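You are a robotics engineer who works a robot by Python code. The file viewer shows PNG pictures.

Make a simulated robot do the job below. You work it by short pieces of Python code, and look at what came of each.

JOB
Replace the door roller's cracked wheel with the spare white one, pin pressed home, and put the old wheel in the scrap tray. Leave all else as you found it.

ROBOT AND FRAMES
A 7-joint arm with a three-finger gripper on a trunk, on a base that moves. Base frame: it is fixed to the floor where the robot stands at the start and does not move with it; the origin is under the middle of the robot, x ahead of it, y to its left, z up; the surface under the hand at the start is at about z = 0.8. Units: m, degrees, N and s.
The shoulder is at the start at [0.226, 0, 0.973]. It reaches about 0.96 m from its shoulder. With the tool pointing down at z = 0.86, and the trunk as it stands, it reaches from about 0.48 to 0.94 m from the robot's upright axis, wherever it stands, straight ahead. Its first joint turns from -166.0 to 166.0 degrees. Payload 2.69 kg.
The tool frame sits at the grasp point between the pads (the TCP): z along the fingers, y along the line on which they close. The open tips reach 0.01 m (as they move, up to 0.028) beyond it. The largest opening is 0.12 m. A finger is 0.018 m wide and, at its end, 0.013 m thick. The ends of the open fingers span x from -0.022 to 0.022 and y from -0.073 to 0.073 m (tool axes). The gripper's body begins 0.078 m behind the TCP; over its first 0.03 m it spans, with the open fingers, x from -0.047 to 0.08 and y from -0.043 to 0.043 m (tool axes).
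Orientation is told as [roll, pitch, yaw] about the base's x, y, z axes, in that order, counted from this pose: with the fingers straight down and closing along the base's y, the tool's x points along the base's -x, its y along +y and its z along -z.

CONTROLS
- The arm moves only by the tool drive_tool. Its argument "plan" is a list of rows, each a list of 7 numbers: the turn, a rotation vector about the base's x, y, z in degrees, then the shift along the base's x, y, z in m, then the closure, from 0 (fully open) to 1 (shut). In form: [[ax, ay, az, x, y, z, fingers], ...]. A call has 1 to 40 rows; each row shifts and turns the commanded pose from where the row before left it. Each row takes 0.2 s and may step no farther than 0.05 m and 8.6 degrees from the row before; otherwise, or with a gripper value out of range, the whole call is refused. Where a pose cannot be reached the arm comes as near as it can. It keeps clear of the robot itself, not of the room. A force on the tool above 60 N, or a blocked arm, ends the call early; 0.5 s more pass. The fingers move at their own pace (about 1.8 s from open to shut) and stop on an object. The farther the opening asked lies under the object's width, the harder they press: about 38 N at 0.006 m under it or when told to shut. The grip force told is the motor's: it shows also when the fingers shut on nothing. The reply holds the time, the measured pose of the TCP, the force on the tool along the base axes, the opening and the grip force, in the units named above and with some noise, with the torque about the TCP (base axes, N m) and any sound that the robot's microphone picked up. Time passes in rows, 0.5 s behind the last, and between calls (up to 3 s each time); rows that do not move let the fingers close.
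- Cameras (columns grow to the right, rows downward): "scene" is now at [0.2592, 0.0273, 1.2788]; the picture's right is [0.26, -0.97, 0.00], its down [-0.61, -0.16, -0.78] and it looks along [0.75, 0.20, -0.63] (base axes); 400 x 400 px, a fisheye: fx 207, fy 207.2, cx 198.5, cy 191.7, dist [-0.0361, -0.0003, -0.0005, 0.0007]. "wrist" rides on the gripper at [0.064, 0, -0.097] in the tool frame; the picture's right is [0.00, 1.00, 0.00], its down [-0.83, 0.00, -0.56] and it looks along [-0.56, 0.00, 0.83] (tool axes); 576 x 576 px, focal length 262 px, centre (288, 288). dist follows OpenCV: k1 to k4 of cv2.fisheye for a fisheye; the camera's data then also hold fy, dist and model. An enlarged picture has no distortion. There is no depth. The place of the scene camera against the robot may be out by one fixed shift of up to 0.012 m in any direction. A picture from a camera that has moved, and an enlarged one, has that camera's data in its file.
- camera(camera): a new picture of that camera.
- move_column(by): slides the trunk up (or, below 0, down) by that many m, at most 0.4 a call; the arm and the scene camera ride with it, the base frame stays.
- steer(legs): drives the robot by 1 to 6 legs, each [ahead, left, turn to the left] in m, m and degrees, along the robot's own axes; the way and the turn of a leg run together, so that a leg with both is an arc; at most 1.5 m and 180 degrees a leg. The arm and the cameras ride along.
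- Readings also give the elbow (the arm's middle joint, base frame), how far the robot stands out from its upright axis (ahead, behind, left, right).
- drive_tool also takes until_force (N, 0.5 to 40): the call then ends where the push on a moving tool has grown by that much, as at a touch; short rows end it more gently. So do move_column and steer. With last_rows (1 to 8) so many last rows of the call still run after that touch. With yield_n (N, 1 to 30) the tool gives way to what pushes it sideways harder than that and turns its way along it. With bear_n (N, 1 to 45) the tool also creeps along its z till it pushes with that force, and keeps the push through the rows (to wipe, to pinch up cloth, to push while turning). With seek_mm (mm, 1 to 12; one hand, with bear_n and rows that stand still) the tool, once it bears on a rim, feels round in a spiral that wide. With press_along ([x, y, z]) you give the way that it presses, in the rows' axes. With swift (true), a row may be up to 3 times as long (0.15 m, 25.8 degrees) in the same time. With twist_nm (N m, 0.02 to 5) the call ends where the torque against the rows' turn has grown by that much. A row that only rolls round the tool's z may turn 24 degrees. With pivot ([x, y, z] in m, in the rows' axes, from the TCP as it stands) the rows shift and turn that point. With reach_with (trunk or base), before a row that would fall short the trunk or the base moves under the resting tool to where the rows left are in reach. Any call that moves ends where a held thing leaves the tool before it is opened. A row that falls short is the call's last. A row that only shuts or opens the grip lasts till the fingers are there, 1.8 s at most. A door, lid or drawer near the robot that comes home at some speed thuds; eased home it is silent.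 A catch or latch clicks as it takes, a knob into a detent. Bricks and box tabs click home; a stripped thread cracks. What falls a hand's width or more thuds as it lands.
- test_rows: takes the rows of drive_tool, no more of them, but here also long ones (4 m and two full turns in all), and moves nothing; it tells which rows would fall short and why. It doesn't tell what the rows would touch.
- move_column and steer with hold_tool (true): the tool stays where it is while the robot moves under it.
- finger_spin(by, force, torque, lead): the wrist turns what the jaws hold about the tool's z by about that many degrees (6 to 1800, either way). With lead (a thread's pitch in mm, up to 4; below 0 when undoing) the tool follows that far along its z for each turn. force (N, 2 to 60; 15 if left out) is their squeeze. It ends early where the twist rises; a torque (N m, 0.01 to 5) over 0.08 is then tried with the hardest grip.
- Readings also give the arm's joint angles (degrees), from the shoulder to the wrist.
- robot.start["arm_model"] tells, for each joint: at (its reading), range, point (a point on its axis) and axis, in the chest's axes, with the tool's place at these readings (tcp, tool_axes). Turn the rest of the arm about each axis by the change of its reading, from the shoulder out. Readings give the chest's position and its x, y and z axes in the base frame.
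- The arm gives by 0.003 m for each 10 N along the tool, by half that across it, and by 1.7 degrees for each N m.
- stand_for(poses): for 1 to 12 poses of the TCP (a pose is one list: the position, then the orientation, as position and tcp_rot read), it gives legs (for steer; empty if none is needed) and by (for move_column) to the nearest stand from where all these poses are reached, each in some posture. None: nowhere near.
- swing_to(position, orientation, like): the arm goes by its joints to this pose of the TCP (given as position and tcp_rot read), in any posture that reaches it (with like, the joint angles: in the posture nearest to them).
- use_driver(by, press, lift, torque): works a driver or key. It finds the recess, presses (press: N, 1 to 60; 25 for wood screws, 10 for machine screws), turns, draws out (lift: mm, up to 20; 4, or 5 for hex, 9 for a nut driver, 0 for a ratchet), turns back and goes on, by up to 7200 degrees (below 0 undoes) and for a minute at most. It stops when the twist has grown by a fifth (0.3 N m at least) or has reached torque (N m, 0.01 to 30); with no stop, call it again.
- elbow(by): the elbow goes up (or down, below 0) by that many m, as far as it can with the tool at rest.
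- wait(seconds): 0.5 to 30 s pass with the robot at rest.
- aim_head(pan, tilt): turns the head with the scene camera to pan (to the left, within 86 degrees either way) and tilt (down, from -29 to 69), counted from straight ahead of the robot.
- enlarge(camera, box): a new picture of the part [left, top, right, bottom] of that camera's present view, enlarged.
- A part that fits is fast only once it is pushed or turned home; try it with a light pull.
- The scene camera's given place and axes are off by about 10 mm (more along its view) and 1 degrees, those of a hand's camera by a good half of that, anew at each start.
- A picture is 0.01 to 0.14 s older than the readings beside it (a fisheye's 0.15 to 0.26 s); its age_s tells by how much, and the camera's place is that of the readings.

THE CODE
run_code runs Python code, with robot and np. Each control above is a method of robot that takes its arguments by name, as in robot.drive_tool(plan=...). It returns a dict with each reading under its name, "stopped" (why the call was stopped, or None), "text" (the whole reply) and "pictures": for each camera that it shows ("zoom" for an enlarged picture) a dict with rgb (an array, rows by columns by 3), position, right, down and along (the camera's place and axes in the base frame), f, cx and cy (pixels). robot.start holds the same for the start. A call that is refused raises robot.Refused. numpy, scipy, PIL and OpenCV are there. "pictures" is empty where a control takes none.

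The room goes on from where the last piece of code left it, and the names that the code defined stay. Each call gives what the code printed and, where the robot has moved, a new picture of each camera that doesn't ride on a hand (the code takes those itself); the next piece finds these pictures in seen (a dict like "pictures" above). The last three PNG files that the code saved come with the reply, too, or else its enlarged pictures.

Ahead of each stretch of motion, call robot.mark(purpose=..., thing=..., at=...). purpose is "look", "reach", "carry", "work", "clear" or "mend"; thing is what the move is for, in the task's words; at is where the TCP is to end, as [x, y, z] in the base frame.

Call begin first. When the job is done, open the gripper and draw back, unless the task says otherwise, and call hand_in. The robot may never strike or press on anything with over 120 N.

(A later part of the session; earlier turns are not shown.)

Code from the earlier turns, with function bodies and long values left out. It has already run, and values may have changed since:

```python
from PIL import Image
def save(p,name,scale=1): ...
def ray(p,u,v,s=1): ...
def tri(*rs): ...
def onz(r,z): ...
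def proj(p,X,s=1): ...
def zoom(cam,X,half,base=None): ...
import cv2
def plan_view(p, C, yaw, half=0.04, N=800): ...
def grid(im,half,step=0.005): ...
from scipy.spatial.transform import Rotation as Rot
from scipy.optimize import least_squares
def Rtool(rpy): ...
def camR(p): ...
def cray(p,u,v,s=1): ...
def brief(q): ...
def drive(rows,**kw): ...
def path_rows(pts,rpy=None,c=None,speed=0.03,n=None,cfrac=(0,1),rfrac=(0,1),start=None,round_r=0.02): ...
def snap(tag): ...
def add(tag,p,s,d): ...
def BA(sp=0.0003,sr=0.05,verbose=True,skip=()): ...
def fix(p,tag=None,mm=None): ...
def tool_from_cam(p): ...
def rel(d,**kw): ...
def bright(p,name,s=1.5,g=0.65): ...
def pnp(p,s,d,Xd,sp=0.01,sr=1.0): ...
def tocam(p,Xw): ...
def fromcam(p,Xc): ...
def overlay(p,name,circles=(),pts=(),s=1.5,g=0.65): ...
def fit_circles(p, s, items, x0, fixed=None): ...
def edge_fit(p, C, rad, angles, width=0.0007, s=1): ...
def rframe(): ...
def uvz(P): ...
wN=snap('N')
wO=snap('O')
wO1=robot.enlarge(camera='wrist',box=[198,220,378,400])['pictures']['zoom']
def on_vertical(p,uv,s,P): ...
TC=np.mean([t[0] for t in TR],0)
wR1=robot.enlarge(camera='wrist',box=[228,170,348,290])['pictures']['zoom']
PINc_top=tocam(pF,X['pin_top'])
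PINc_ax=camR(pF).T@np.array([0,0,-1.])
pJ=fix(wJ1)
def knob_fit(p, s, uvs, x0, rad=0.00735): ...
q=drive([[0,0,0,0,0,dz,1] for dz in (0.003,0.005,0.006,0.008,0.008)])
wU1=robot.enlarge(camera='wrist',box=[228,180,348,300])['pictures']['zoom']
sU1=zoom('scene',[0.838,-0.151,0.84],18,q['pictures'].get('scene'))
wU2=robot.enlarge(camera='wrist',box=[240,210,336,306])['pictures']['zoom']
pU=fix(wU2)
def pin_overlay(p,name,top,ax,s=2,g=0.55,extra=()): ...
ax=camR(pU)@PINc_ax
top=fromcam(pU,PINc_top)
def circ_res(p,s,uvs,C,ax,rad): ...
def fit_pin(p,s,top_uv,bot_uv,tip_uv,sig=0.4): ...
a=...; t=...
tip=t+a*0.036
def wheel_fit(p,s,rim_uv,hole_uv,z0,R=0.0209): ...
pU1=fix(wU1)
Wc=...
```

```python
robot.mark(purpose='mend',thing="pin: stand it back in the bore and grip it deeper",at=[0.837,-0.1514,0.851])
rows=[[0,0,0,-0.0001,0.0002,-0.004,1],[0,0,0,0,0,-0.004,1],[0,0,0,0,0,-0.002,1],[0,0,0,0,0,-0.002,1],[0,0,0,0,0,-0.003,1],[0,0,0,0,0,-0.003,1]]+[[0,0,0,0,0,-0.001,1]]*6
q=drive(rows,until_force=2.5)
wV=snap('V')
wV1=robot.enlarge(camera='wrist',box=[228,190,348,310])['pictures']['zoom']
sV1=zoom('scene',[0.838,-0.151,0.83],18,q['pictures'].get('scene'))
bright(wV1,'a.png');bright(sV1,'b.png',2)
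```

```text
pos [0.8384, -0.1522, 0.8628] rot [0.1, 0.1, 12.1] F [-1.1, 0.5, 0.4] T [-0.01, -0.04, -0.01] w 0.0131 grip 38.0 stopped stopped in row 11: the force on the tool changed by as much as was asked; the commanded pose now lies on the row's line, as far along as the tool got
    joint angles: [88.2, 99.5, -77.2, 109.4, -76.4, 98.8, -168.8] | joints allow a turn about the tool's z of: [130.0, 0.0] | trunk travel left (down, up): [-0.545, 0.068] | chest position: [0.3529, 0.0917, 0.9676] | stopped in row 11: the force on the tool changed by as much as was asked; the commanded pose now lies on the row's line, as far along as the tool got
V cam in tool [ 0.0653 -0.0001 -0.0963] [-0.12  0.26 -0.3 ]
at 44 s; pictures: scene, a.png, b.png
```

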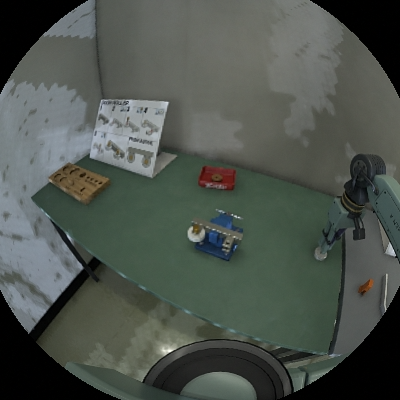

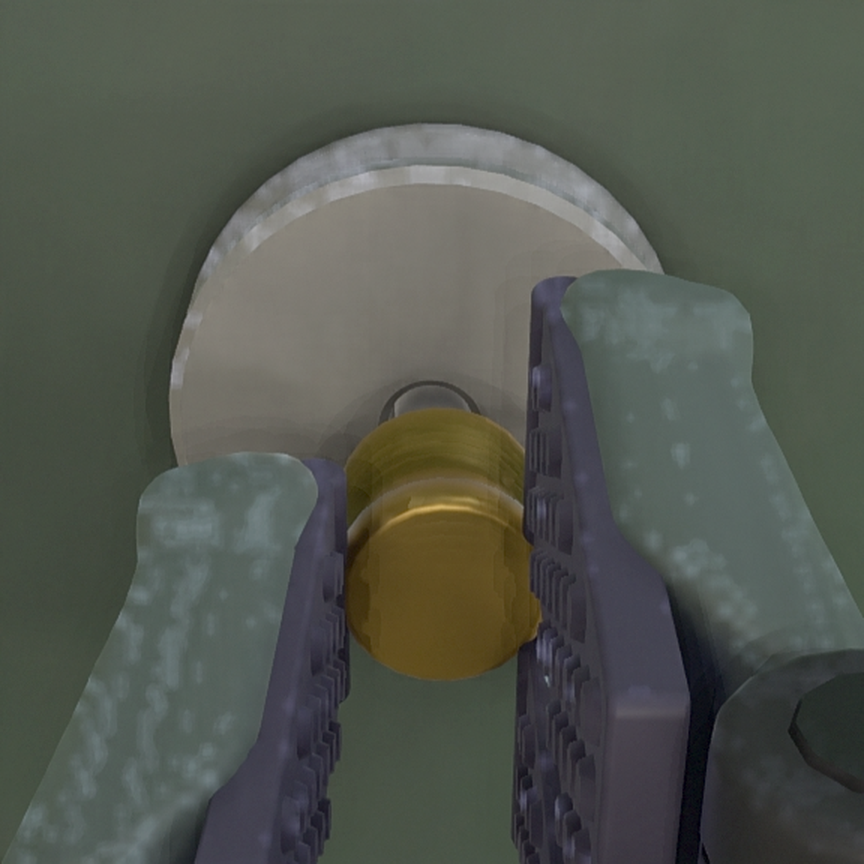

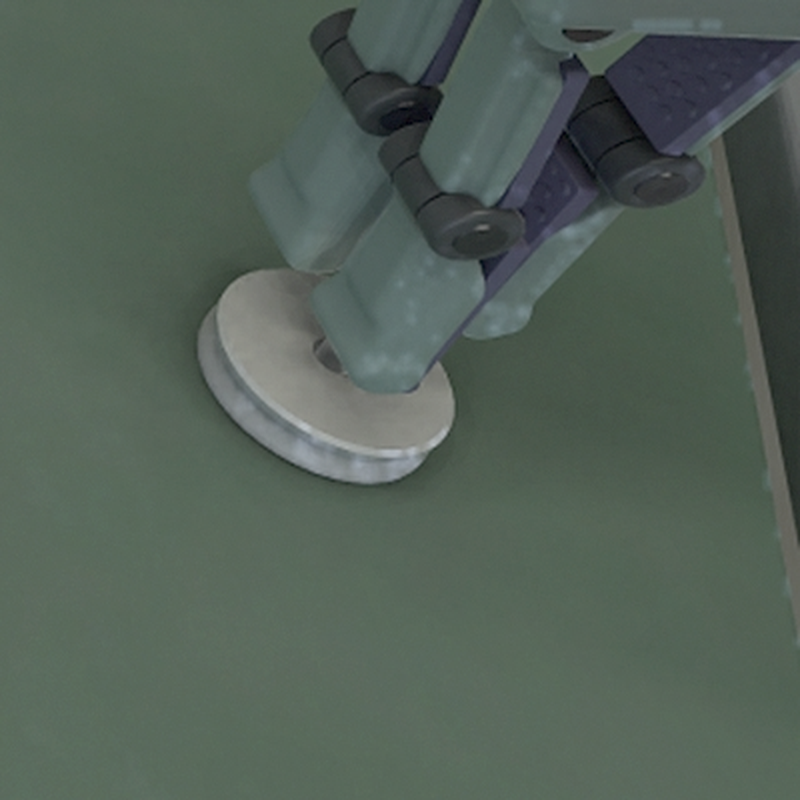

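```python
rows=[[0,0,0,0,0,0,0.81],[0,0,0,-0.0005,-0.0004,-0.005,0.81],[0,0,0,-0.0002,-0.0002,-0.005,0.81],[0,0,0,0,0,-0.0027,0.81],[0,0,0,0,0,0,1],[0,0,0,0,0,0,1],[0,0,0,0,0,0,1]]
q=drive(rows)
wW=snap('W')
wW1=robot.enlarge(camera='wrist',box=[228,190,348,310])['pictures']['zoom']
bright(wW1,'a.png')
```

```text
pos [0.8347, -0.152, 0.8503] rot [0.1, 0.1, 12.1] F [0.1, 0.5, 0.2] T [-0.02, 0.04, -0.02] w 0.0144 grip 37.7 stopped None
    mean force: [-0.16, 0.01, -0.18] | joint angles: [88.6, 98.6, -78.3, 110.3, -77.5, 97.9, -168.5] | joints allow a turn about the tool's z of: [140.0, 0.0] | trunk travel left (down, up): [-0.545, 0.068] | chest position: [0.3529, 0.0917, 0.9676]
W cam in tool [ 0.0633 -0.0002 -0.0962] [-0.02  0.23 -0.26]
at 47 s; pictures: scene, a.png
```

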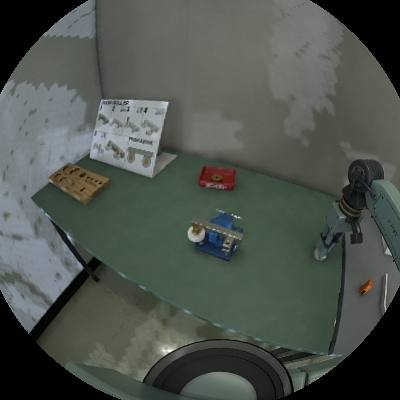

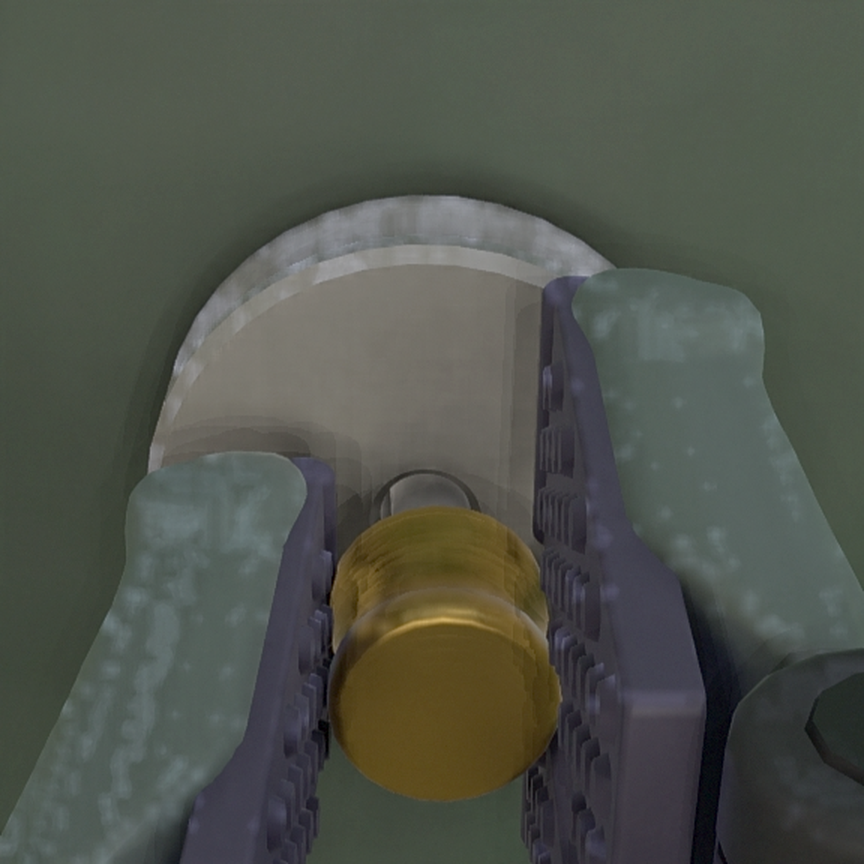

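```python
robot.mark(purpose='carry',thing="pin: stand it in the old wheel's bore in the tray for now",at=[1.1018,0.2146,0.855])
q=drive([[0,0,0,0,0,dz,1] for dz in (0.003,0.005,0.006,0.008,0.008)])
wX=snap('X')
wX1=robot.enlarge(camera='wrist',box=[240,210,336,306])['pictures']['zoom']
bright(wX1,'a.png',2,0.55)
```

```text
pos [0.8352, -0.1517, 0.8792] rot [0.1, 0.1, 12.1] F [-0.2, -0.8, -0.7] T [0.01, -0.02, -0.01] w 0.0144 grip 37.7 stopped None
    joint angles: [88.2, 100.7, -75.5, 108.6, -74.8, 100.1, -168.9] | joints allow a turn about the tool's z of: [110.0, 0.0] | trunk travel left (down, up): [-0.545, 0.068] | chest position: [0.353, 0.0917, 0.9676]
X cam in tool [ 0.0641 -0.0018 -0.0962] [-0.02  0.25 -0.2 ]
at 48 s; pictures: scene, a.png
```

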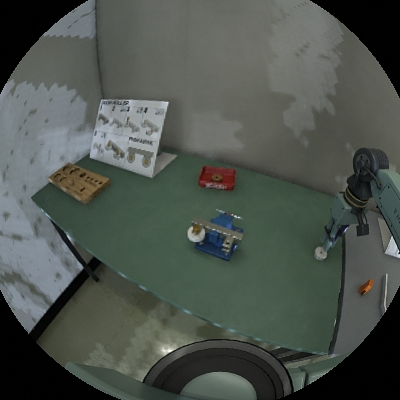

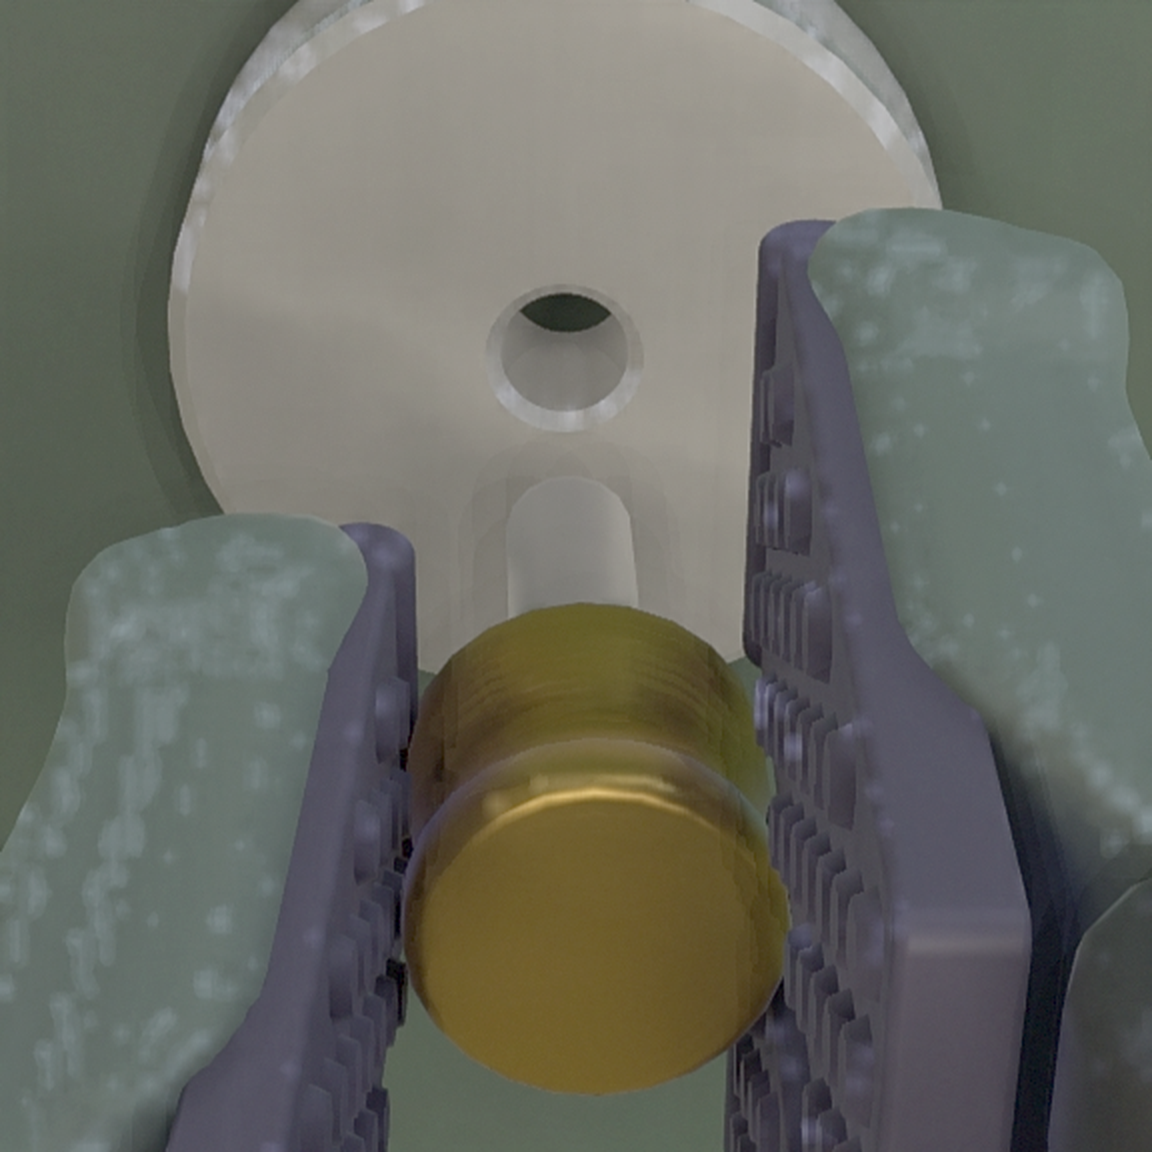

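```python
pX=fix(wX1)
t,a=fit_pin(pX,2,[(404,930),(420,995),(465,1050),(530,1085),(597,1094),(665,1085),(735,1045),(775,985),(790,920)],[(420,700),(455,655),(515,615),(585,602),(655,614),(715,650),(755,705)],[(508,525),(522,497),(545,481),(570,476),(600,484),(622,505)])
pin_overlay(pX,'a.png',t,a)
HELD=(tocam(pX,t),camR(pX).T@a)
print('axis world',a.round(4))
# bore of the old wheel, from the picture taken on leaving it
pR=fix(wR1)
Wo=wheel_fit(pR,1.5,[(195,565),(217,462),(300,376),(437,341),(570,374),(657,465),(681,565),(640,690),(540,765),(437,783),(330,762),(235,688)],(437,584),0.823)
tip=t+a*0.036
rv=np.cross(a,[0,0,-1.]);print('straighten by',np.degrees(rv).round(2))
Rs=Rot.from_rotvec(rv)
tcp=np.array(q['position']);tip_off=Rs.apply(tip-tcp)
tgt=Wo+[0,0,0.008]-tip_off;rpy=(Rs*Rot.from_euler('xyz',q['tcp_rot'],degrees=True)).as_euler('xyz',degrees=True)
print('target',tgt.round(4),rpy.round(2))
rows=path_rows([[0.845,-0.14,0.925],[tgt[0],tgt[1],0.925],tgt],rpy=rpy,speed=0.04,round_r=0.035,rfrac=(0.2,0.8))
tst=robot.test_rows(plan=[[float(x) for x in r_] for r_ in rows+[[0,0,0,0,0,-0.025,1]]])['text'];print(len(rows),tst)
if tst.startswith('every'):
    q=drive(rows)
    wY=snap('Y')
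    wY1=robot.enlarge(camera='wrist',box=[228,190,348,310])['pictures']['zoom']
    sY1=zoom('scene',[TC[0],TC[1],0.84],17,q['pictures'].get('scene'))
    bright(wY1,'b.png',2);bright(sY1,'c.png',2)
```

```text
pin shift in hand mm [-0.2  0.4  3.2] tilt deg [ 1.7 -2.4] res 1.6
axis world [ 0.0224 -0.036  -0.9991]
wheel [1.1071 0.2121 0.8272] res 2.2
straighten by [2.06 1.28 0.  ]
target [1.1013 0.2147 0.8729] [ 2.38  0.92 12.12]
17 every row is in reach
pos [1.1006, 0.214, 0.8737] rot [2.4, 0.7, 12.1] F [-0.8, 0.8, -0.2] T [0.04, 0.03, 0.0] w 0.0144 grip 37.7 stopped None
    joint angles: [16.6, 103.3, -89.9, 51.6, -77.0, 98.1, -156.0] | joints allow a turn about the tool's z of: [340.0, -10.0] | trunk travel left (down, up): [-0.545, 0.068] | chest position: [0.3515, 0.0911, 0.9679]
Y cam in tool [ 0.0637 -0.0012 -0.0959] [ 0.04  0.36 -0.24]
at 52 s; pictures: scene, a.png, b.png, c.png
```

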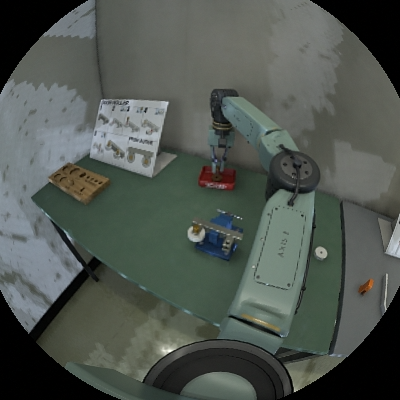

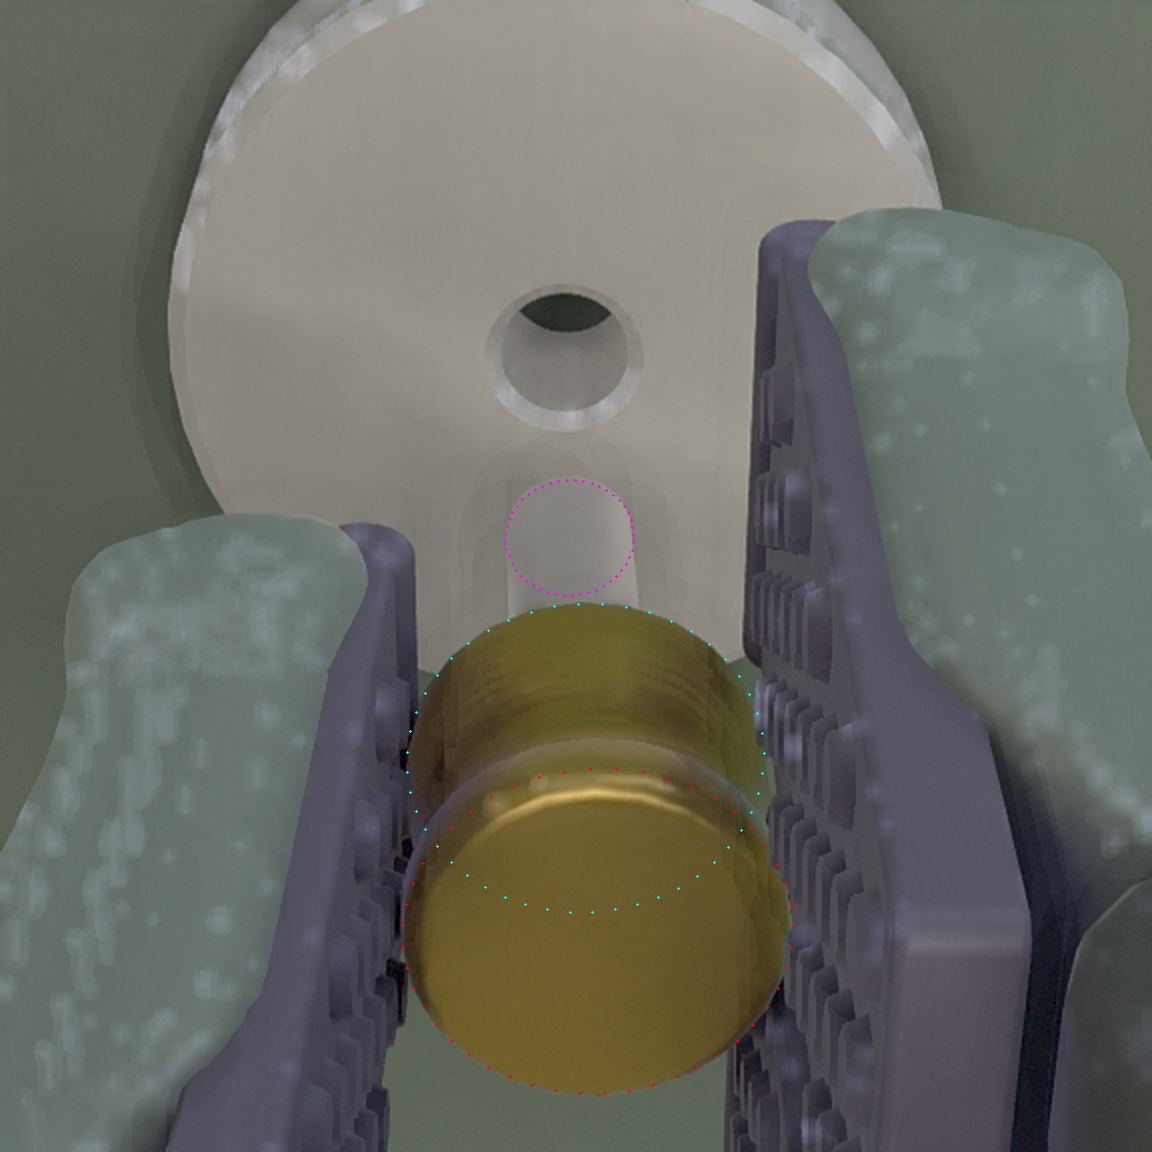

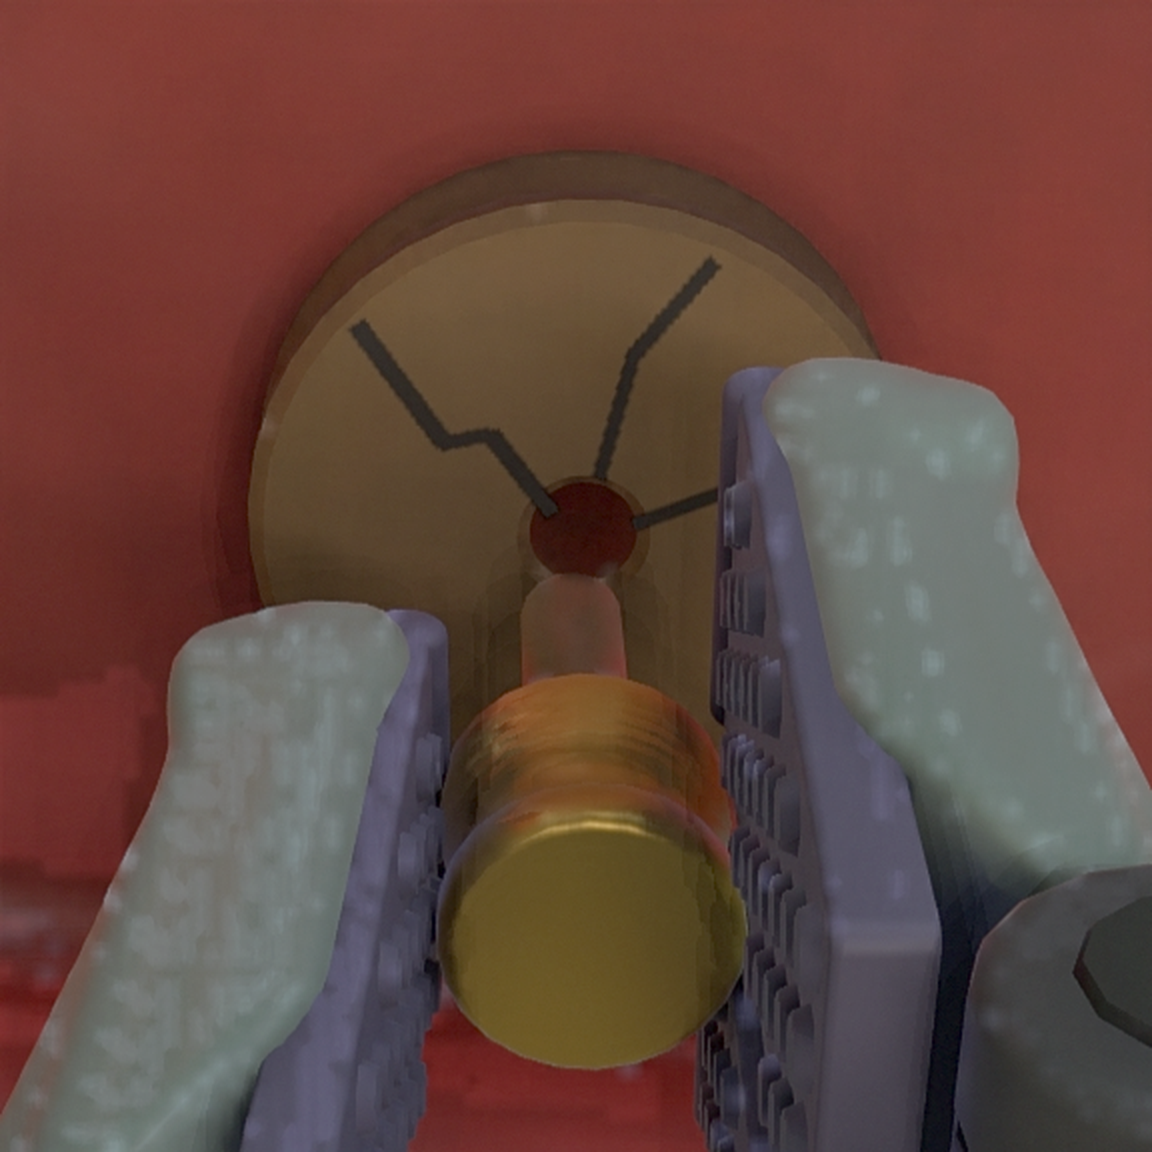

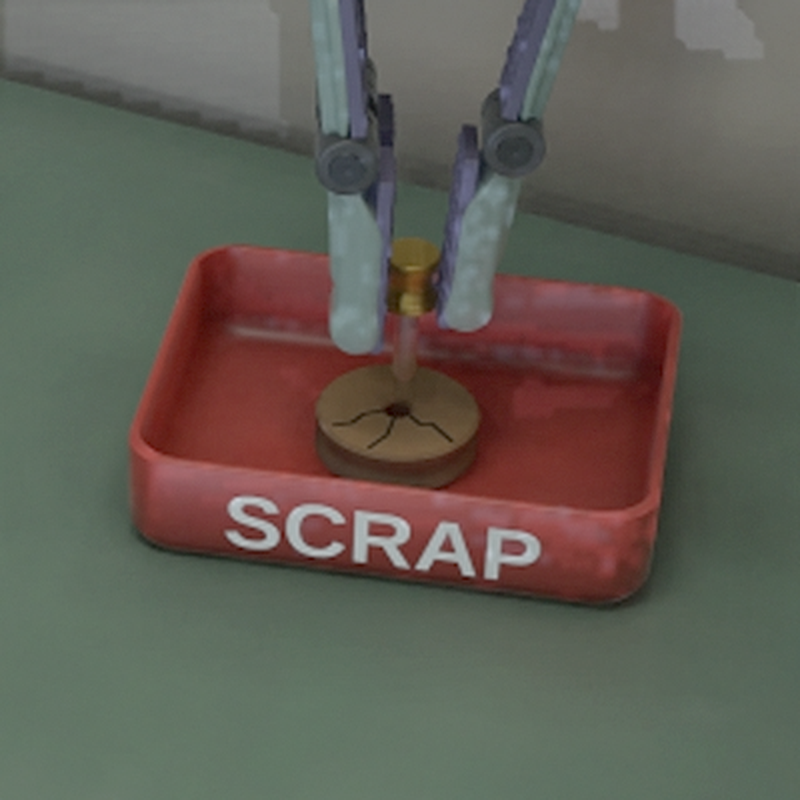

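```python
pY=fix(wY1)
Wo=wheel_fit(pY,2,[(248,505),(264,410),(330,305),(440,228),(575,199),(700,220),(810,290),(868,352),(260,595)],(584,540),0.827)
t=fromcam(pY,HELD[0]);a=camR(pY)@HELD[1];tip=t+a*0.036
print('axis',a.round(3),'bore - tip',(Wo-tip).round(4))
pin_overlay(pY,'a.png',t,a,extra=[(Wo,0.0041,(0,255,0)),(Wo-[0,0,0.001],0.0209,(0,255,0))])
```

```text
wheel [1.1065 0.213  0.8251] res 2.8
axis [ 0.002 -0.    -1.   ] bore - tip [-0.0001  0.001  -0.0105]
at 52 s; pictures: a.png
```

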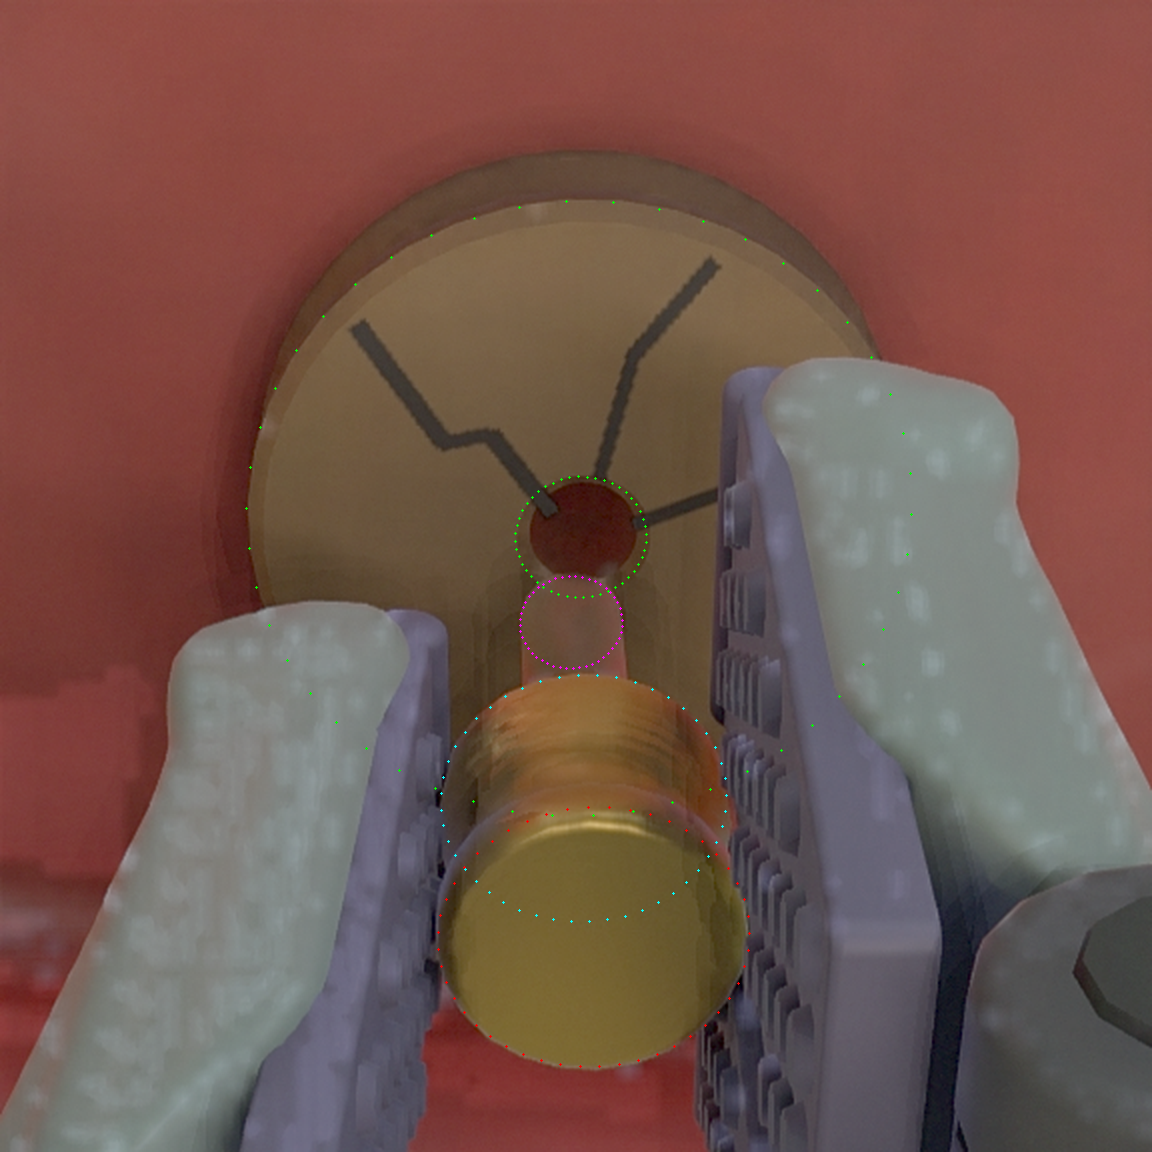

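```python
rows=[[0,0,0,-0.0002,0.001,-0.003,1],[0,0,0,0,0,-0.004,1],[0,0,0,0,0,-0.003,1],[0,0,0,0,0,-0.002,1],[0,0,0,0,0,-0.003,1],[0,0,0,0,0,-0.003,1]]+[[0,0,0,0,0,-0.0012,1]]*7
q=drive(rows,until_force=2.5)
wZ=snap('Z')
wZ1=robot.enlarge(camera='wrist',box=[228,190,348,310])['pictures']['zoom']
sZ1=zoom('scene',[TC[0],TC[1],0.84],17,q['pictures'].get('scene'))
bright(wZ1,'a.png',1.5);bright(sZ1,'b.png',2)
```

```text
pos [1.1017, 0.2154, 0.8548] rot [2.4, 0.7, 12.1] F [-1.1, -0.5, 0.3] T [0.02, -0.03, 0.0] w 0.0144 grip 38.1 stopped stopped in row 11: the force on the tool changed by as much as was asked; the commanded pose now lies on the row's line, as far along as the tool got
    joint angles: [17.2, 101.9, -90.4, 53.2, -77.7, 96.4, -155.2] | joints allow a turn about the tool's z of: [330.0, -10.0] | trunk travel left (down, up): [-0.544, 0.069] | chest position: [0.3515, 0.0911, 0.9678] | stopped in row 11: the force on the tool changed by as much as was asked; the commanded pose now lies on the row's line, as far along as the tool got
Z cam in tool [ 0.0646 -0.0013 -0.0951] [ 0.09  0.33 -0.24]
at 55 s; pictures: scene, a.png, b.png
```

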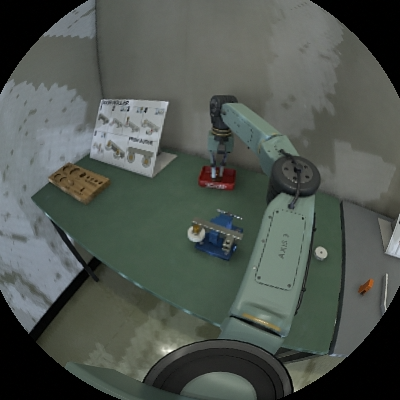

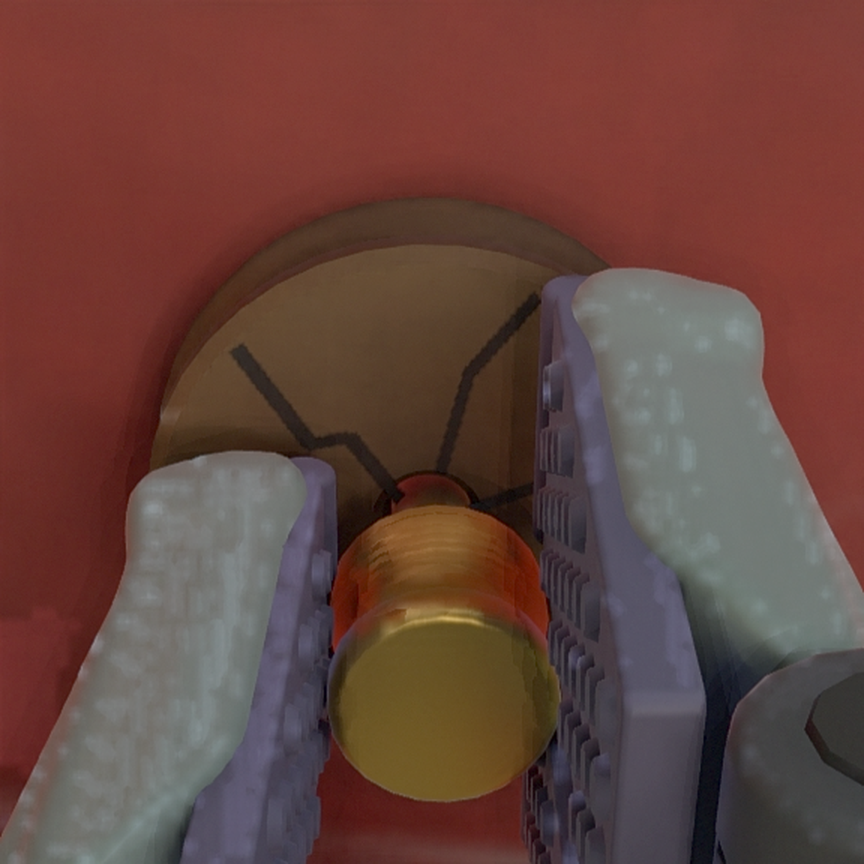

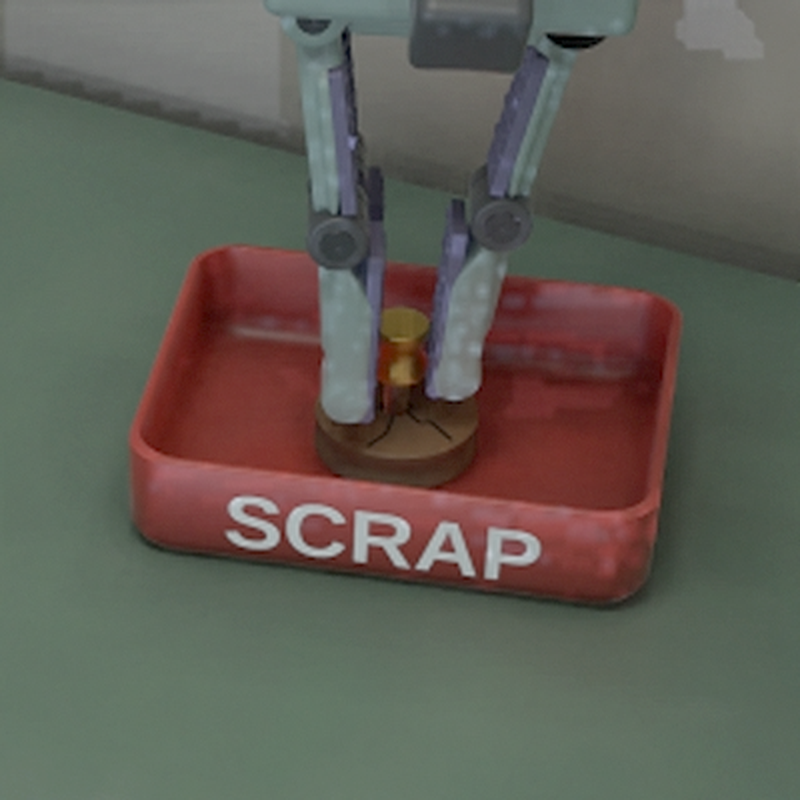

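```python
PARK2=dict(q=q,cam=wZ)
robot.mark(purpose='clear',thing="pin, standing in the old wheel",at=[1.1017,0.2154,0.887])
q=drive([[0,0,0,0,0,0,0.77]]+[[0,0,0,0,0,dz,0.77] for dz in (0.005,0.012,0.015)])
wa=snap('a')
wa1=robot.enlarge(camera='wrist',box=[228,170,348,290])['pictures']['zoom']
bright(wa1,'a.png')
p1=np.array([0.8307,-0.1533,0.858])
rows=path_rows([[1.09,0.198,0.925],[p1[0],p1[1],0.91],p1],rpy=[-0.1,0.1,11.9],c=0.56,speed=0.043,cfrac=(0.2,0.7),round_r=0.04)
tst=robot.test_rows(plan=[[float(x) for x in r_] for r_ in rows+[[0,0,0,0,0,-0.032,0.56]]])['text'];print(len(rows),tst)
if tst.startswith('every'):
    robot.mark(purpose='reach',thing="spare white wheel",at=[0.8307,-0.1533,0.829])
    q=drive(rows)
    wb=snap('b')
    wb1=robot.enlarge(camera='wrist',box=[198,170,378,350])['pictures']['zoom']
    bright(wb1,'b.png',2)
```

```text
pos [1.1004, 0.2162, 0.8855] rot [2.4, 0.7, 12.1] F [-0.4, 0.0, -0.2] T [0.04, 0.02, -0.03] w 0.0273 grip 0.0 stopped None
    joint angles: [15.9, 104.2, -89.5, 50.4, -76.8, 99.1, -156.2] | joints allow a turn about the tool's z of: [330.0, -10.0] | trunk travel left (down, up): [-0.544, 0.069] | chest position: [0.3515, 0.0911, 0.9679]
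a cam in tool [ 0.0629 -0.0018 -0.0971] [ 0.03  0.22 -0.29]
16 every row is in reach
pos [0.8326, -0.1534, 0.8559] rot [0.3, 0.5, 12.2] F [0.2, 0.6, 0.3] T [0.0, -0.08, -0.01] w 0.0528 grip 0.1 stopped None
    joint angles: [88.7, 98.4, -76.9, 110.0, -77.1, 99.6, -168.8] | joints allow a turn about the tool's z of: [140.0, 0.0] | trunk travel left (down, up): [-0.544, 0.069] | chest position: [0.3523, 0.0907, 0.9667]
b cam in tool [ 0.0644 -0.0009 -0.0963] [-0.09  0.16 -0.34]
at 60 s; pictures: scene, a.png, b.png
```

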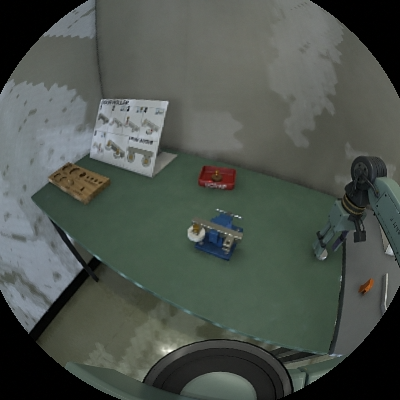

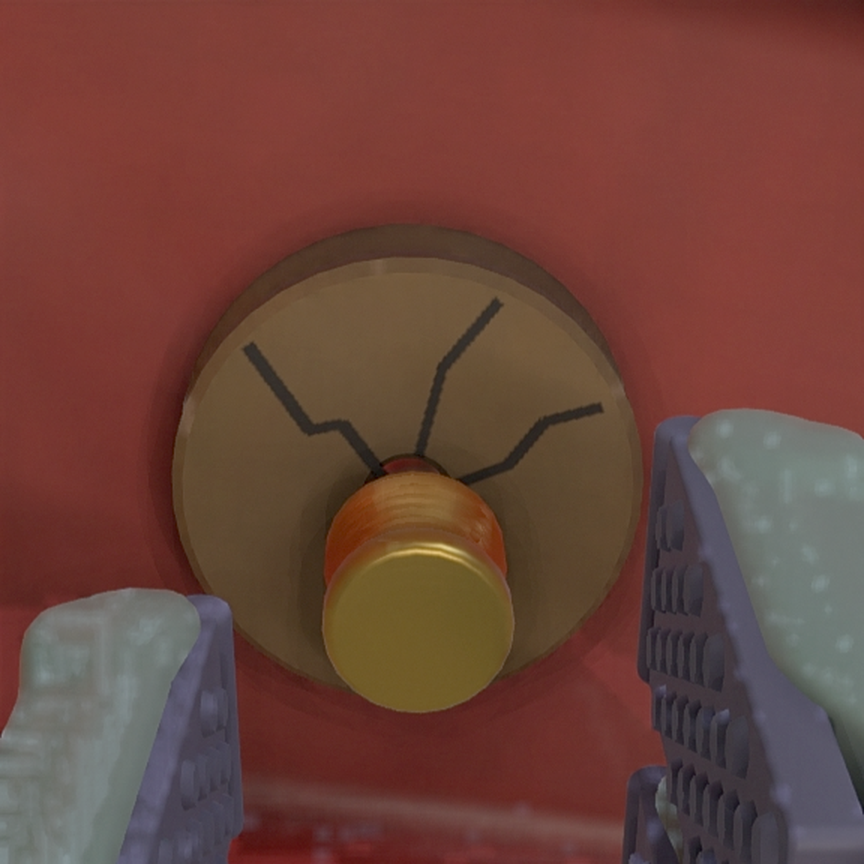

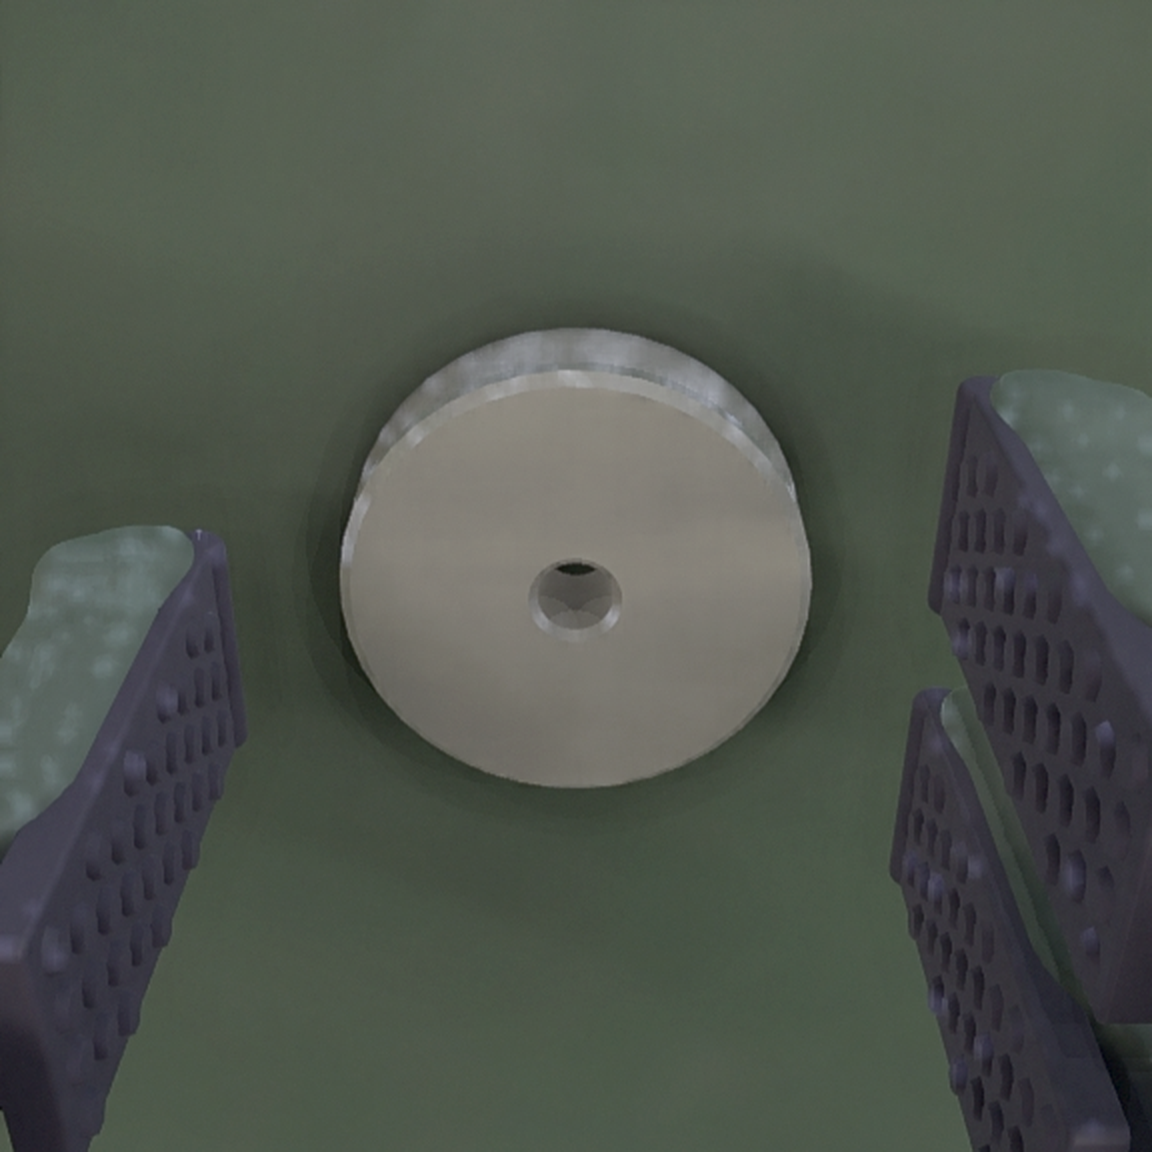

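```python
pO=fix(wO1,'O');pb=fix(wb1)
rimO=[(304,425),(322,340),(380,262),(470,210),(578,191),(690,210),(780,262),(835,340),(854,425),(820,535),(740,605),(660,637),(578,647),(480,632),(390,588),(330,515)]
WO=wheel_fit(pO,2,rimO,(577,446),0.891);print('old wheel top rel. plate',uvz(WO))
WHEELc=tocam(pO,WO)
Wb=wheel_fit(pb,2,[(340,580),(357,497),(410,428),(490,382),(576,368),(665,382),(745,428),(796,500),(812,580),(790,670),(720,745),(650,778),(576,788),(500,777),(425,738),(365,672)],(576,600),0.822)
d=Wb-fromcam(pb,WHEELc);print('shift',d.round(4), 'hand',tool_from_cam(wb)[1].round(2),'at fork',tool_from_cam(wN)[1].round(2),tool_from_cam(wO)[1].round(2))
overlay(pO,'a.png',[(WO-[0,0,0.001],0.0209,(0,255,0)),(WO,0.0199,(255,0,0)),(WO,0.0041,(255,0,0)),(WO-[0,0,0.011],0.0209,(0,0,255))],s=2)
overlay(pb,'b.png',[(Wb-[0,0,0.001],0.0209,(0,255,0)),(Wb,0.0199,(255,0,0)),(Wb,0.0041,(255,0,0)),(Wb-[0,0,0.011],0.0209,(0,0,255))],s=2)
```

```text
wheel [0.724  0.1321 0.8918] res 2.7
old wheel top rel. plate [  0.1 -47.2  -4.6]
wheel [ 0.8425 -0.1548  0.8231] res 1.7
shift [-0.0004 -0.0003 -0.0254] hand [ 0.39  0.66 12.54] at fork [-0.07  0.16 12.2 ] [-0.13  0.15 12.26]
at 60 s; pictures: a.png, b.png
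```

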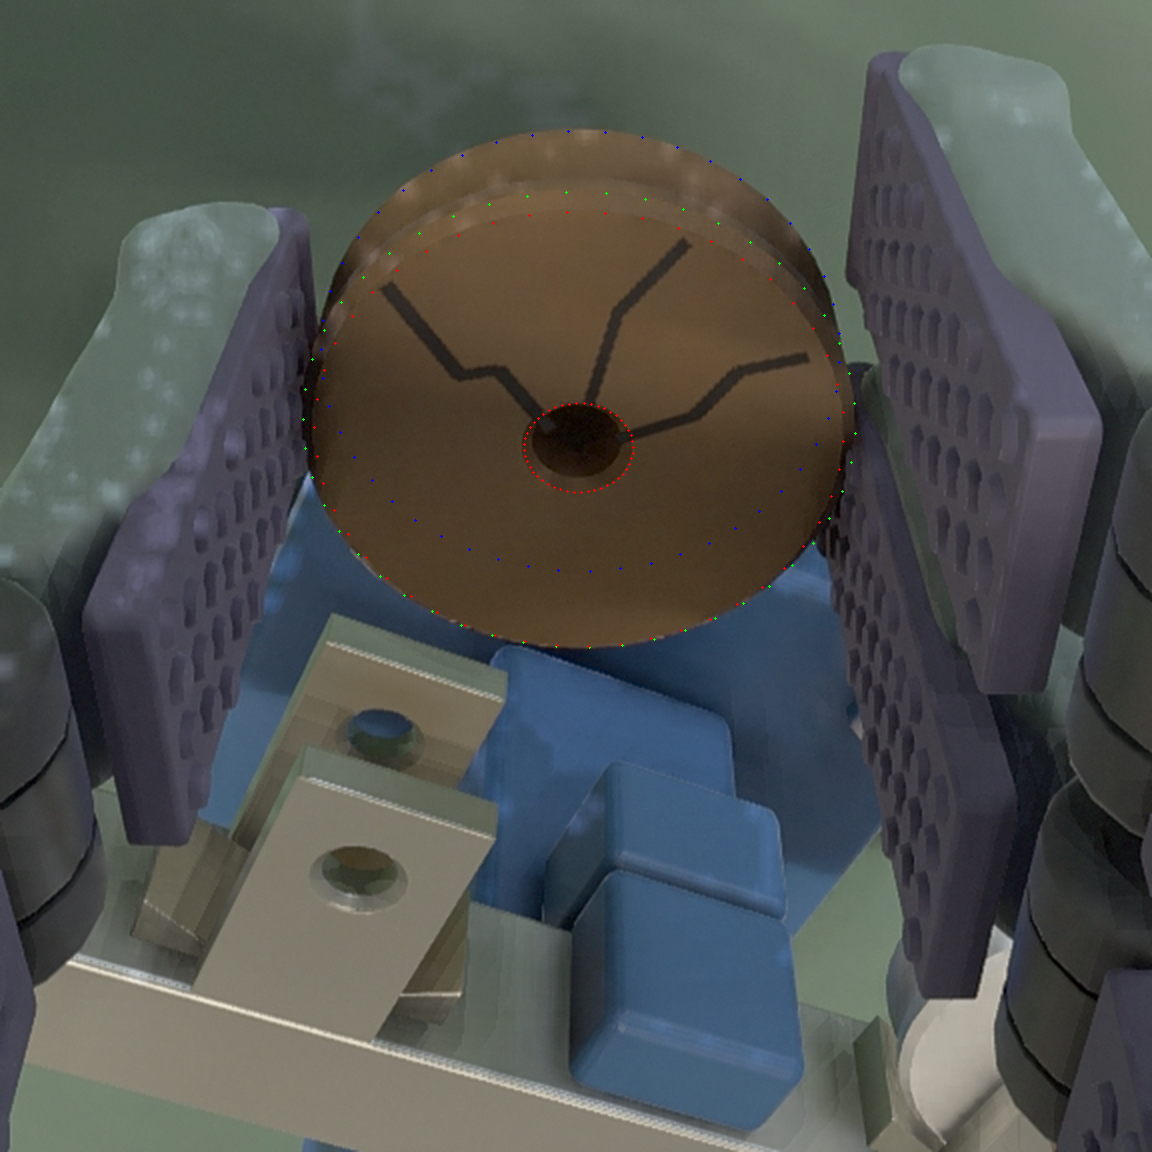

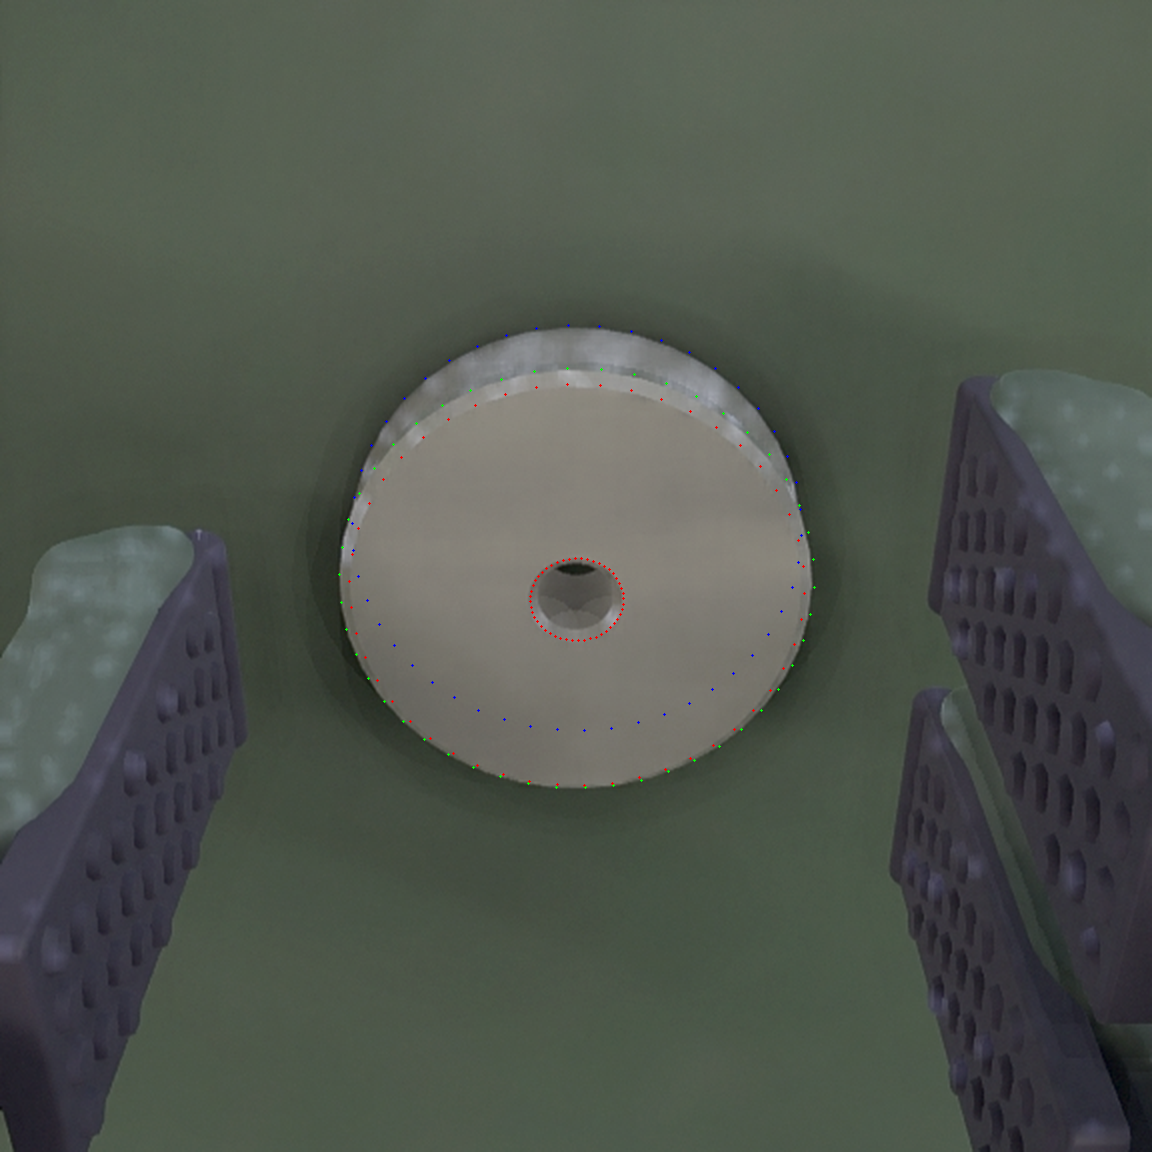

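```python
c=0.56
rows=[[-0.22,-0.25,-0.15,-0.0002,-0.0002,-0.005,c],[-0.22,-0.25,-0.15,-0.0002,-0.0001,-0.005,c],[0,0,0,0,0,-0.005,c],[0,0,0,0,0,-0.005,c],[0,0,0,0,0,-0.003,c]]+[[0,0,0,0,0,-0.001,c]]*5
q=drive(rows,until_force=2.5)
wc=snap('c')
wc1=robot.enlarge(camera='wrist',box=[198,220,378,400])['pictures']['zoom']
sc1=zoom('scene',[0.838,-0.151,0.825],18,q['pictures'].get('scene'))
bright(wc1,'a.png',2);bright(sc1,'b.png',2)
```

```text
pos [0.8299, -0.1555, 0.8305] rot [-0.1, -0.1, 11.8] F [-0.8, -0.7, 0.1] T [-0.01, -0.04, -0.01] w 0.0528 grip 0.0 stopped None
    joint angles: [89.5, 96.5, -79.3, 111.9, -80.1, 97.3, -168.1] | joints allow a turn about the tool's z of: [190.0, 0.0] | trunk travel left (down, up): [-0.544, 0.069] | chest position: [0.3523, 0.0907, 0.9667]
c cam in tool [ 0.0631 -0.0005 -0.0961] [ 0.1   0.14 -0.19]
at 63 s; pictures: scene, a.png, b.png
```

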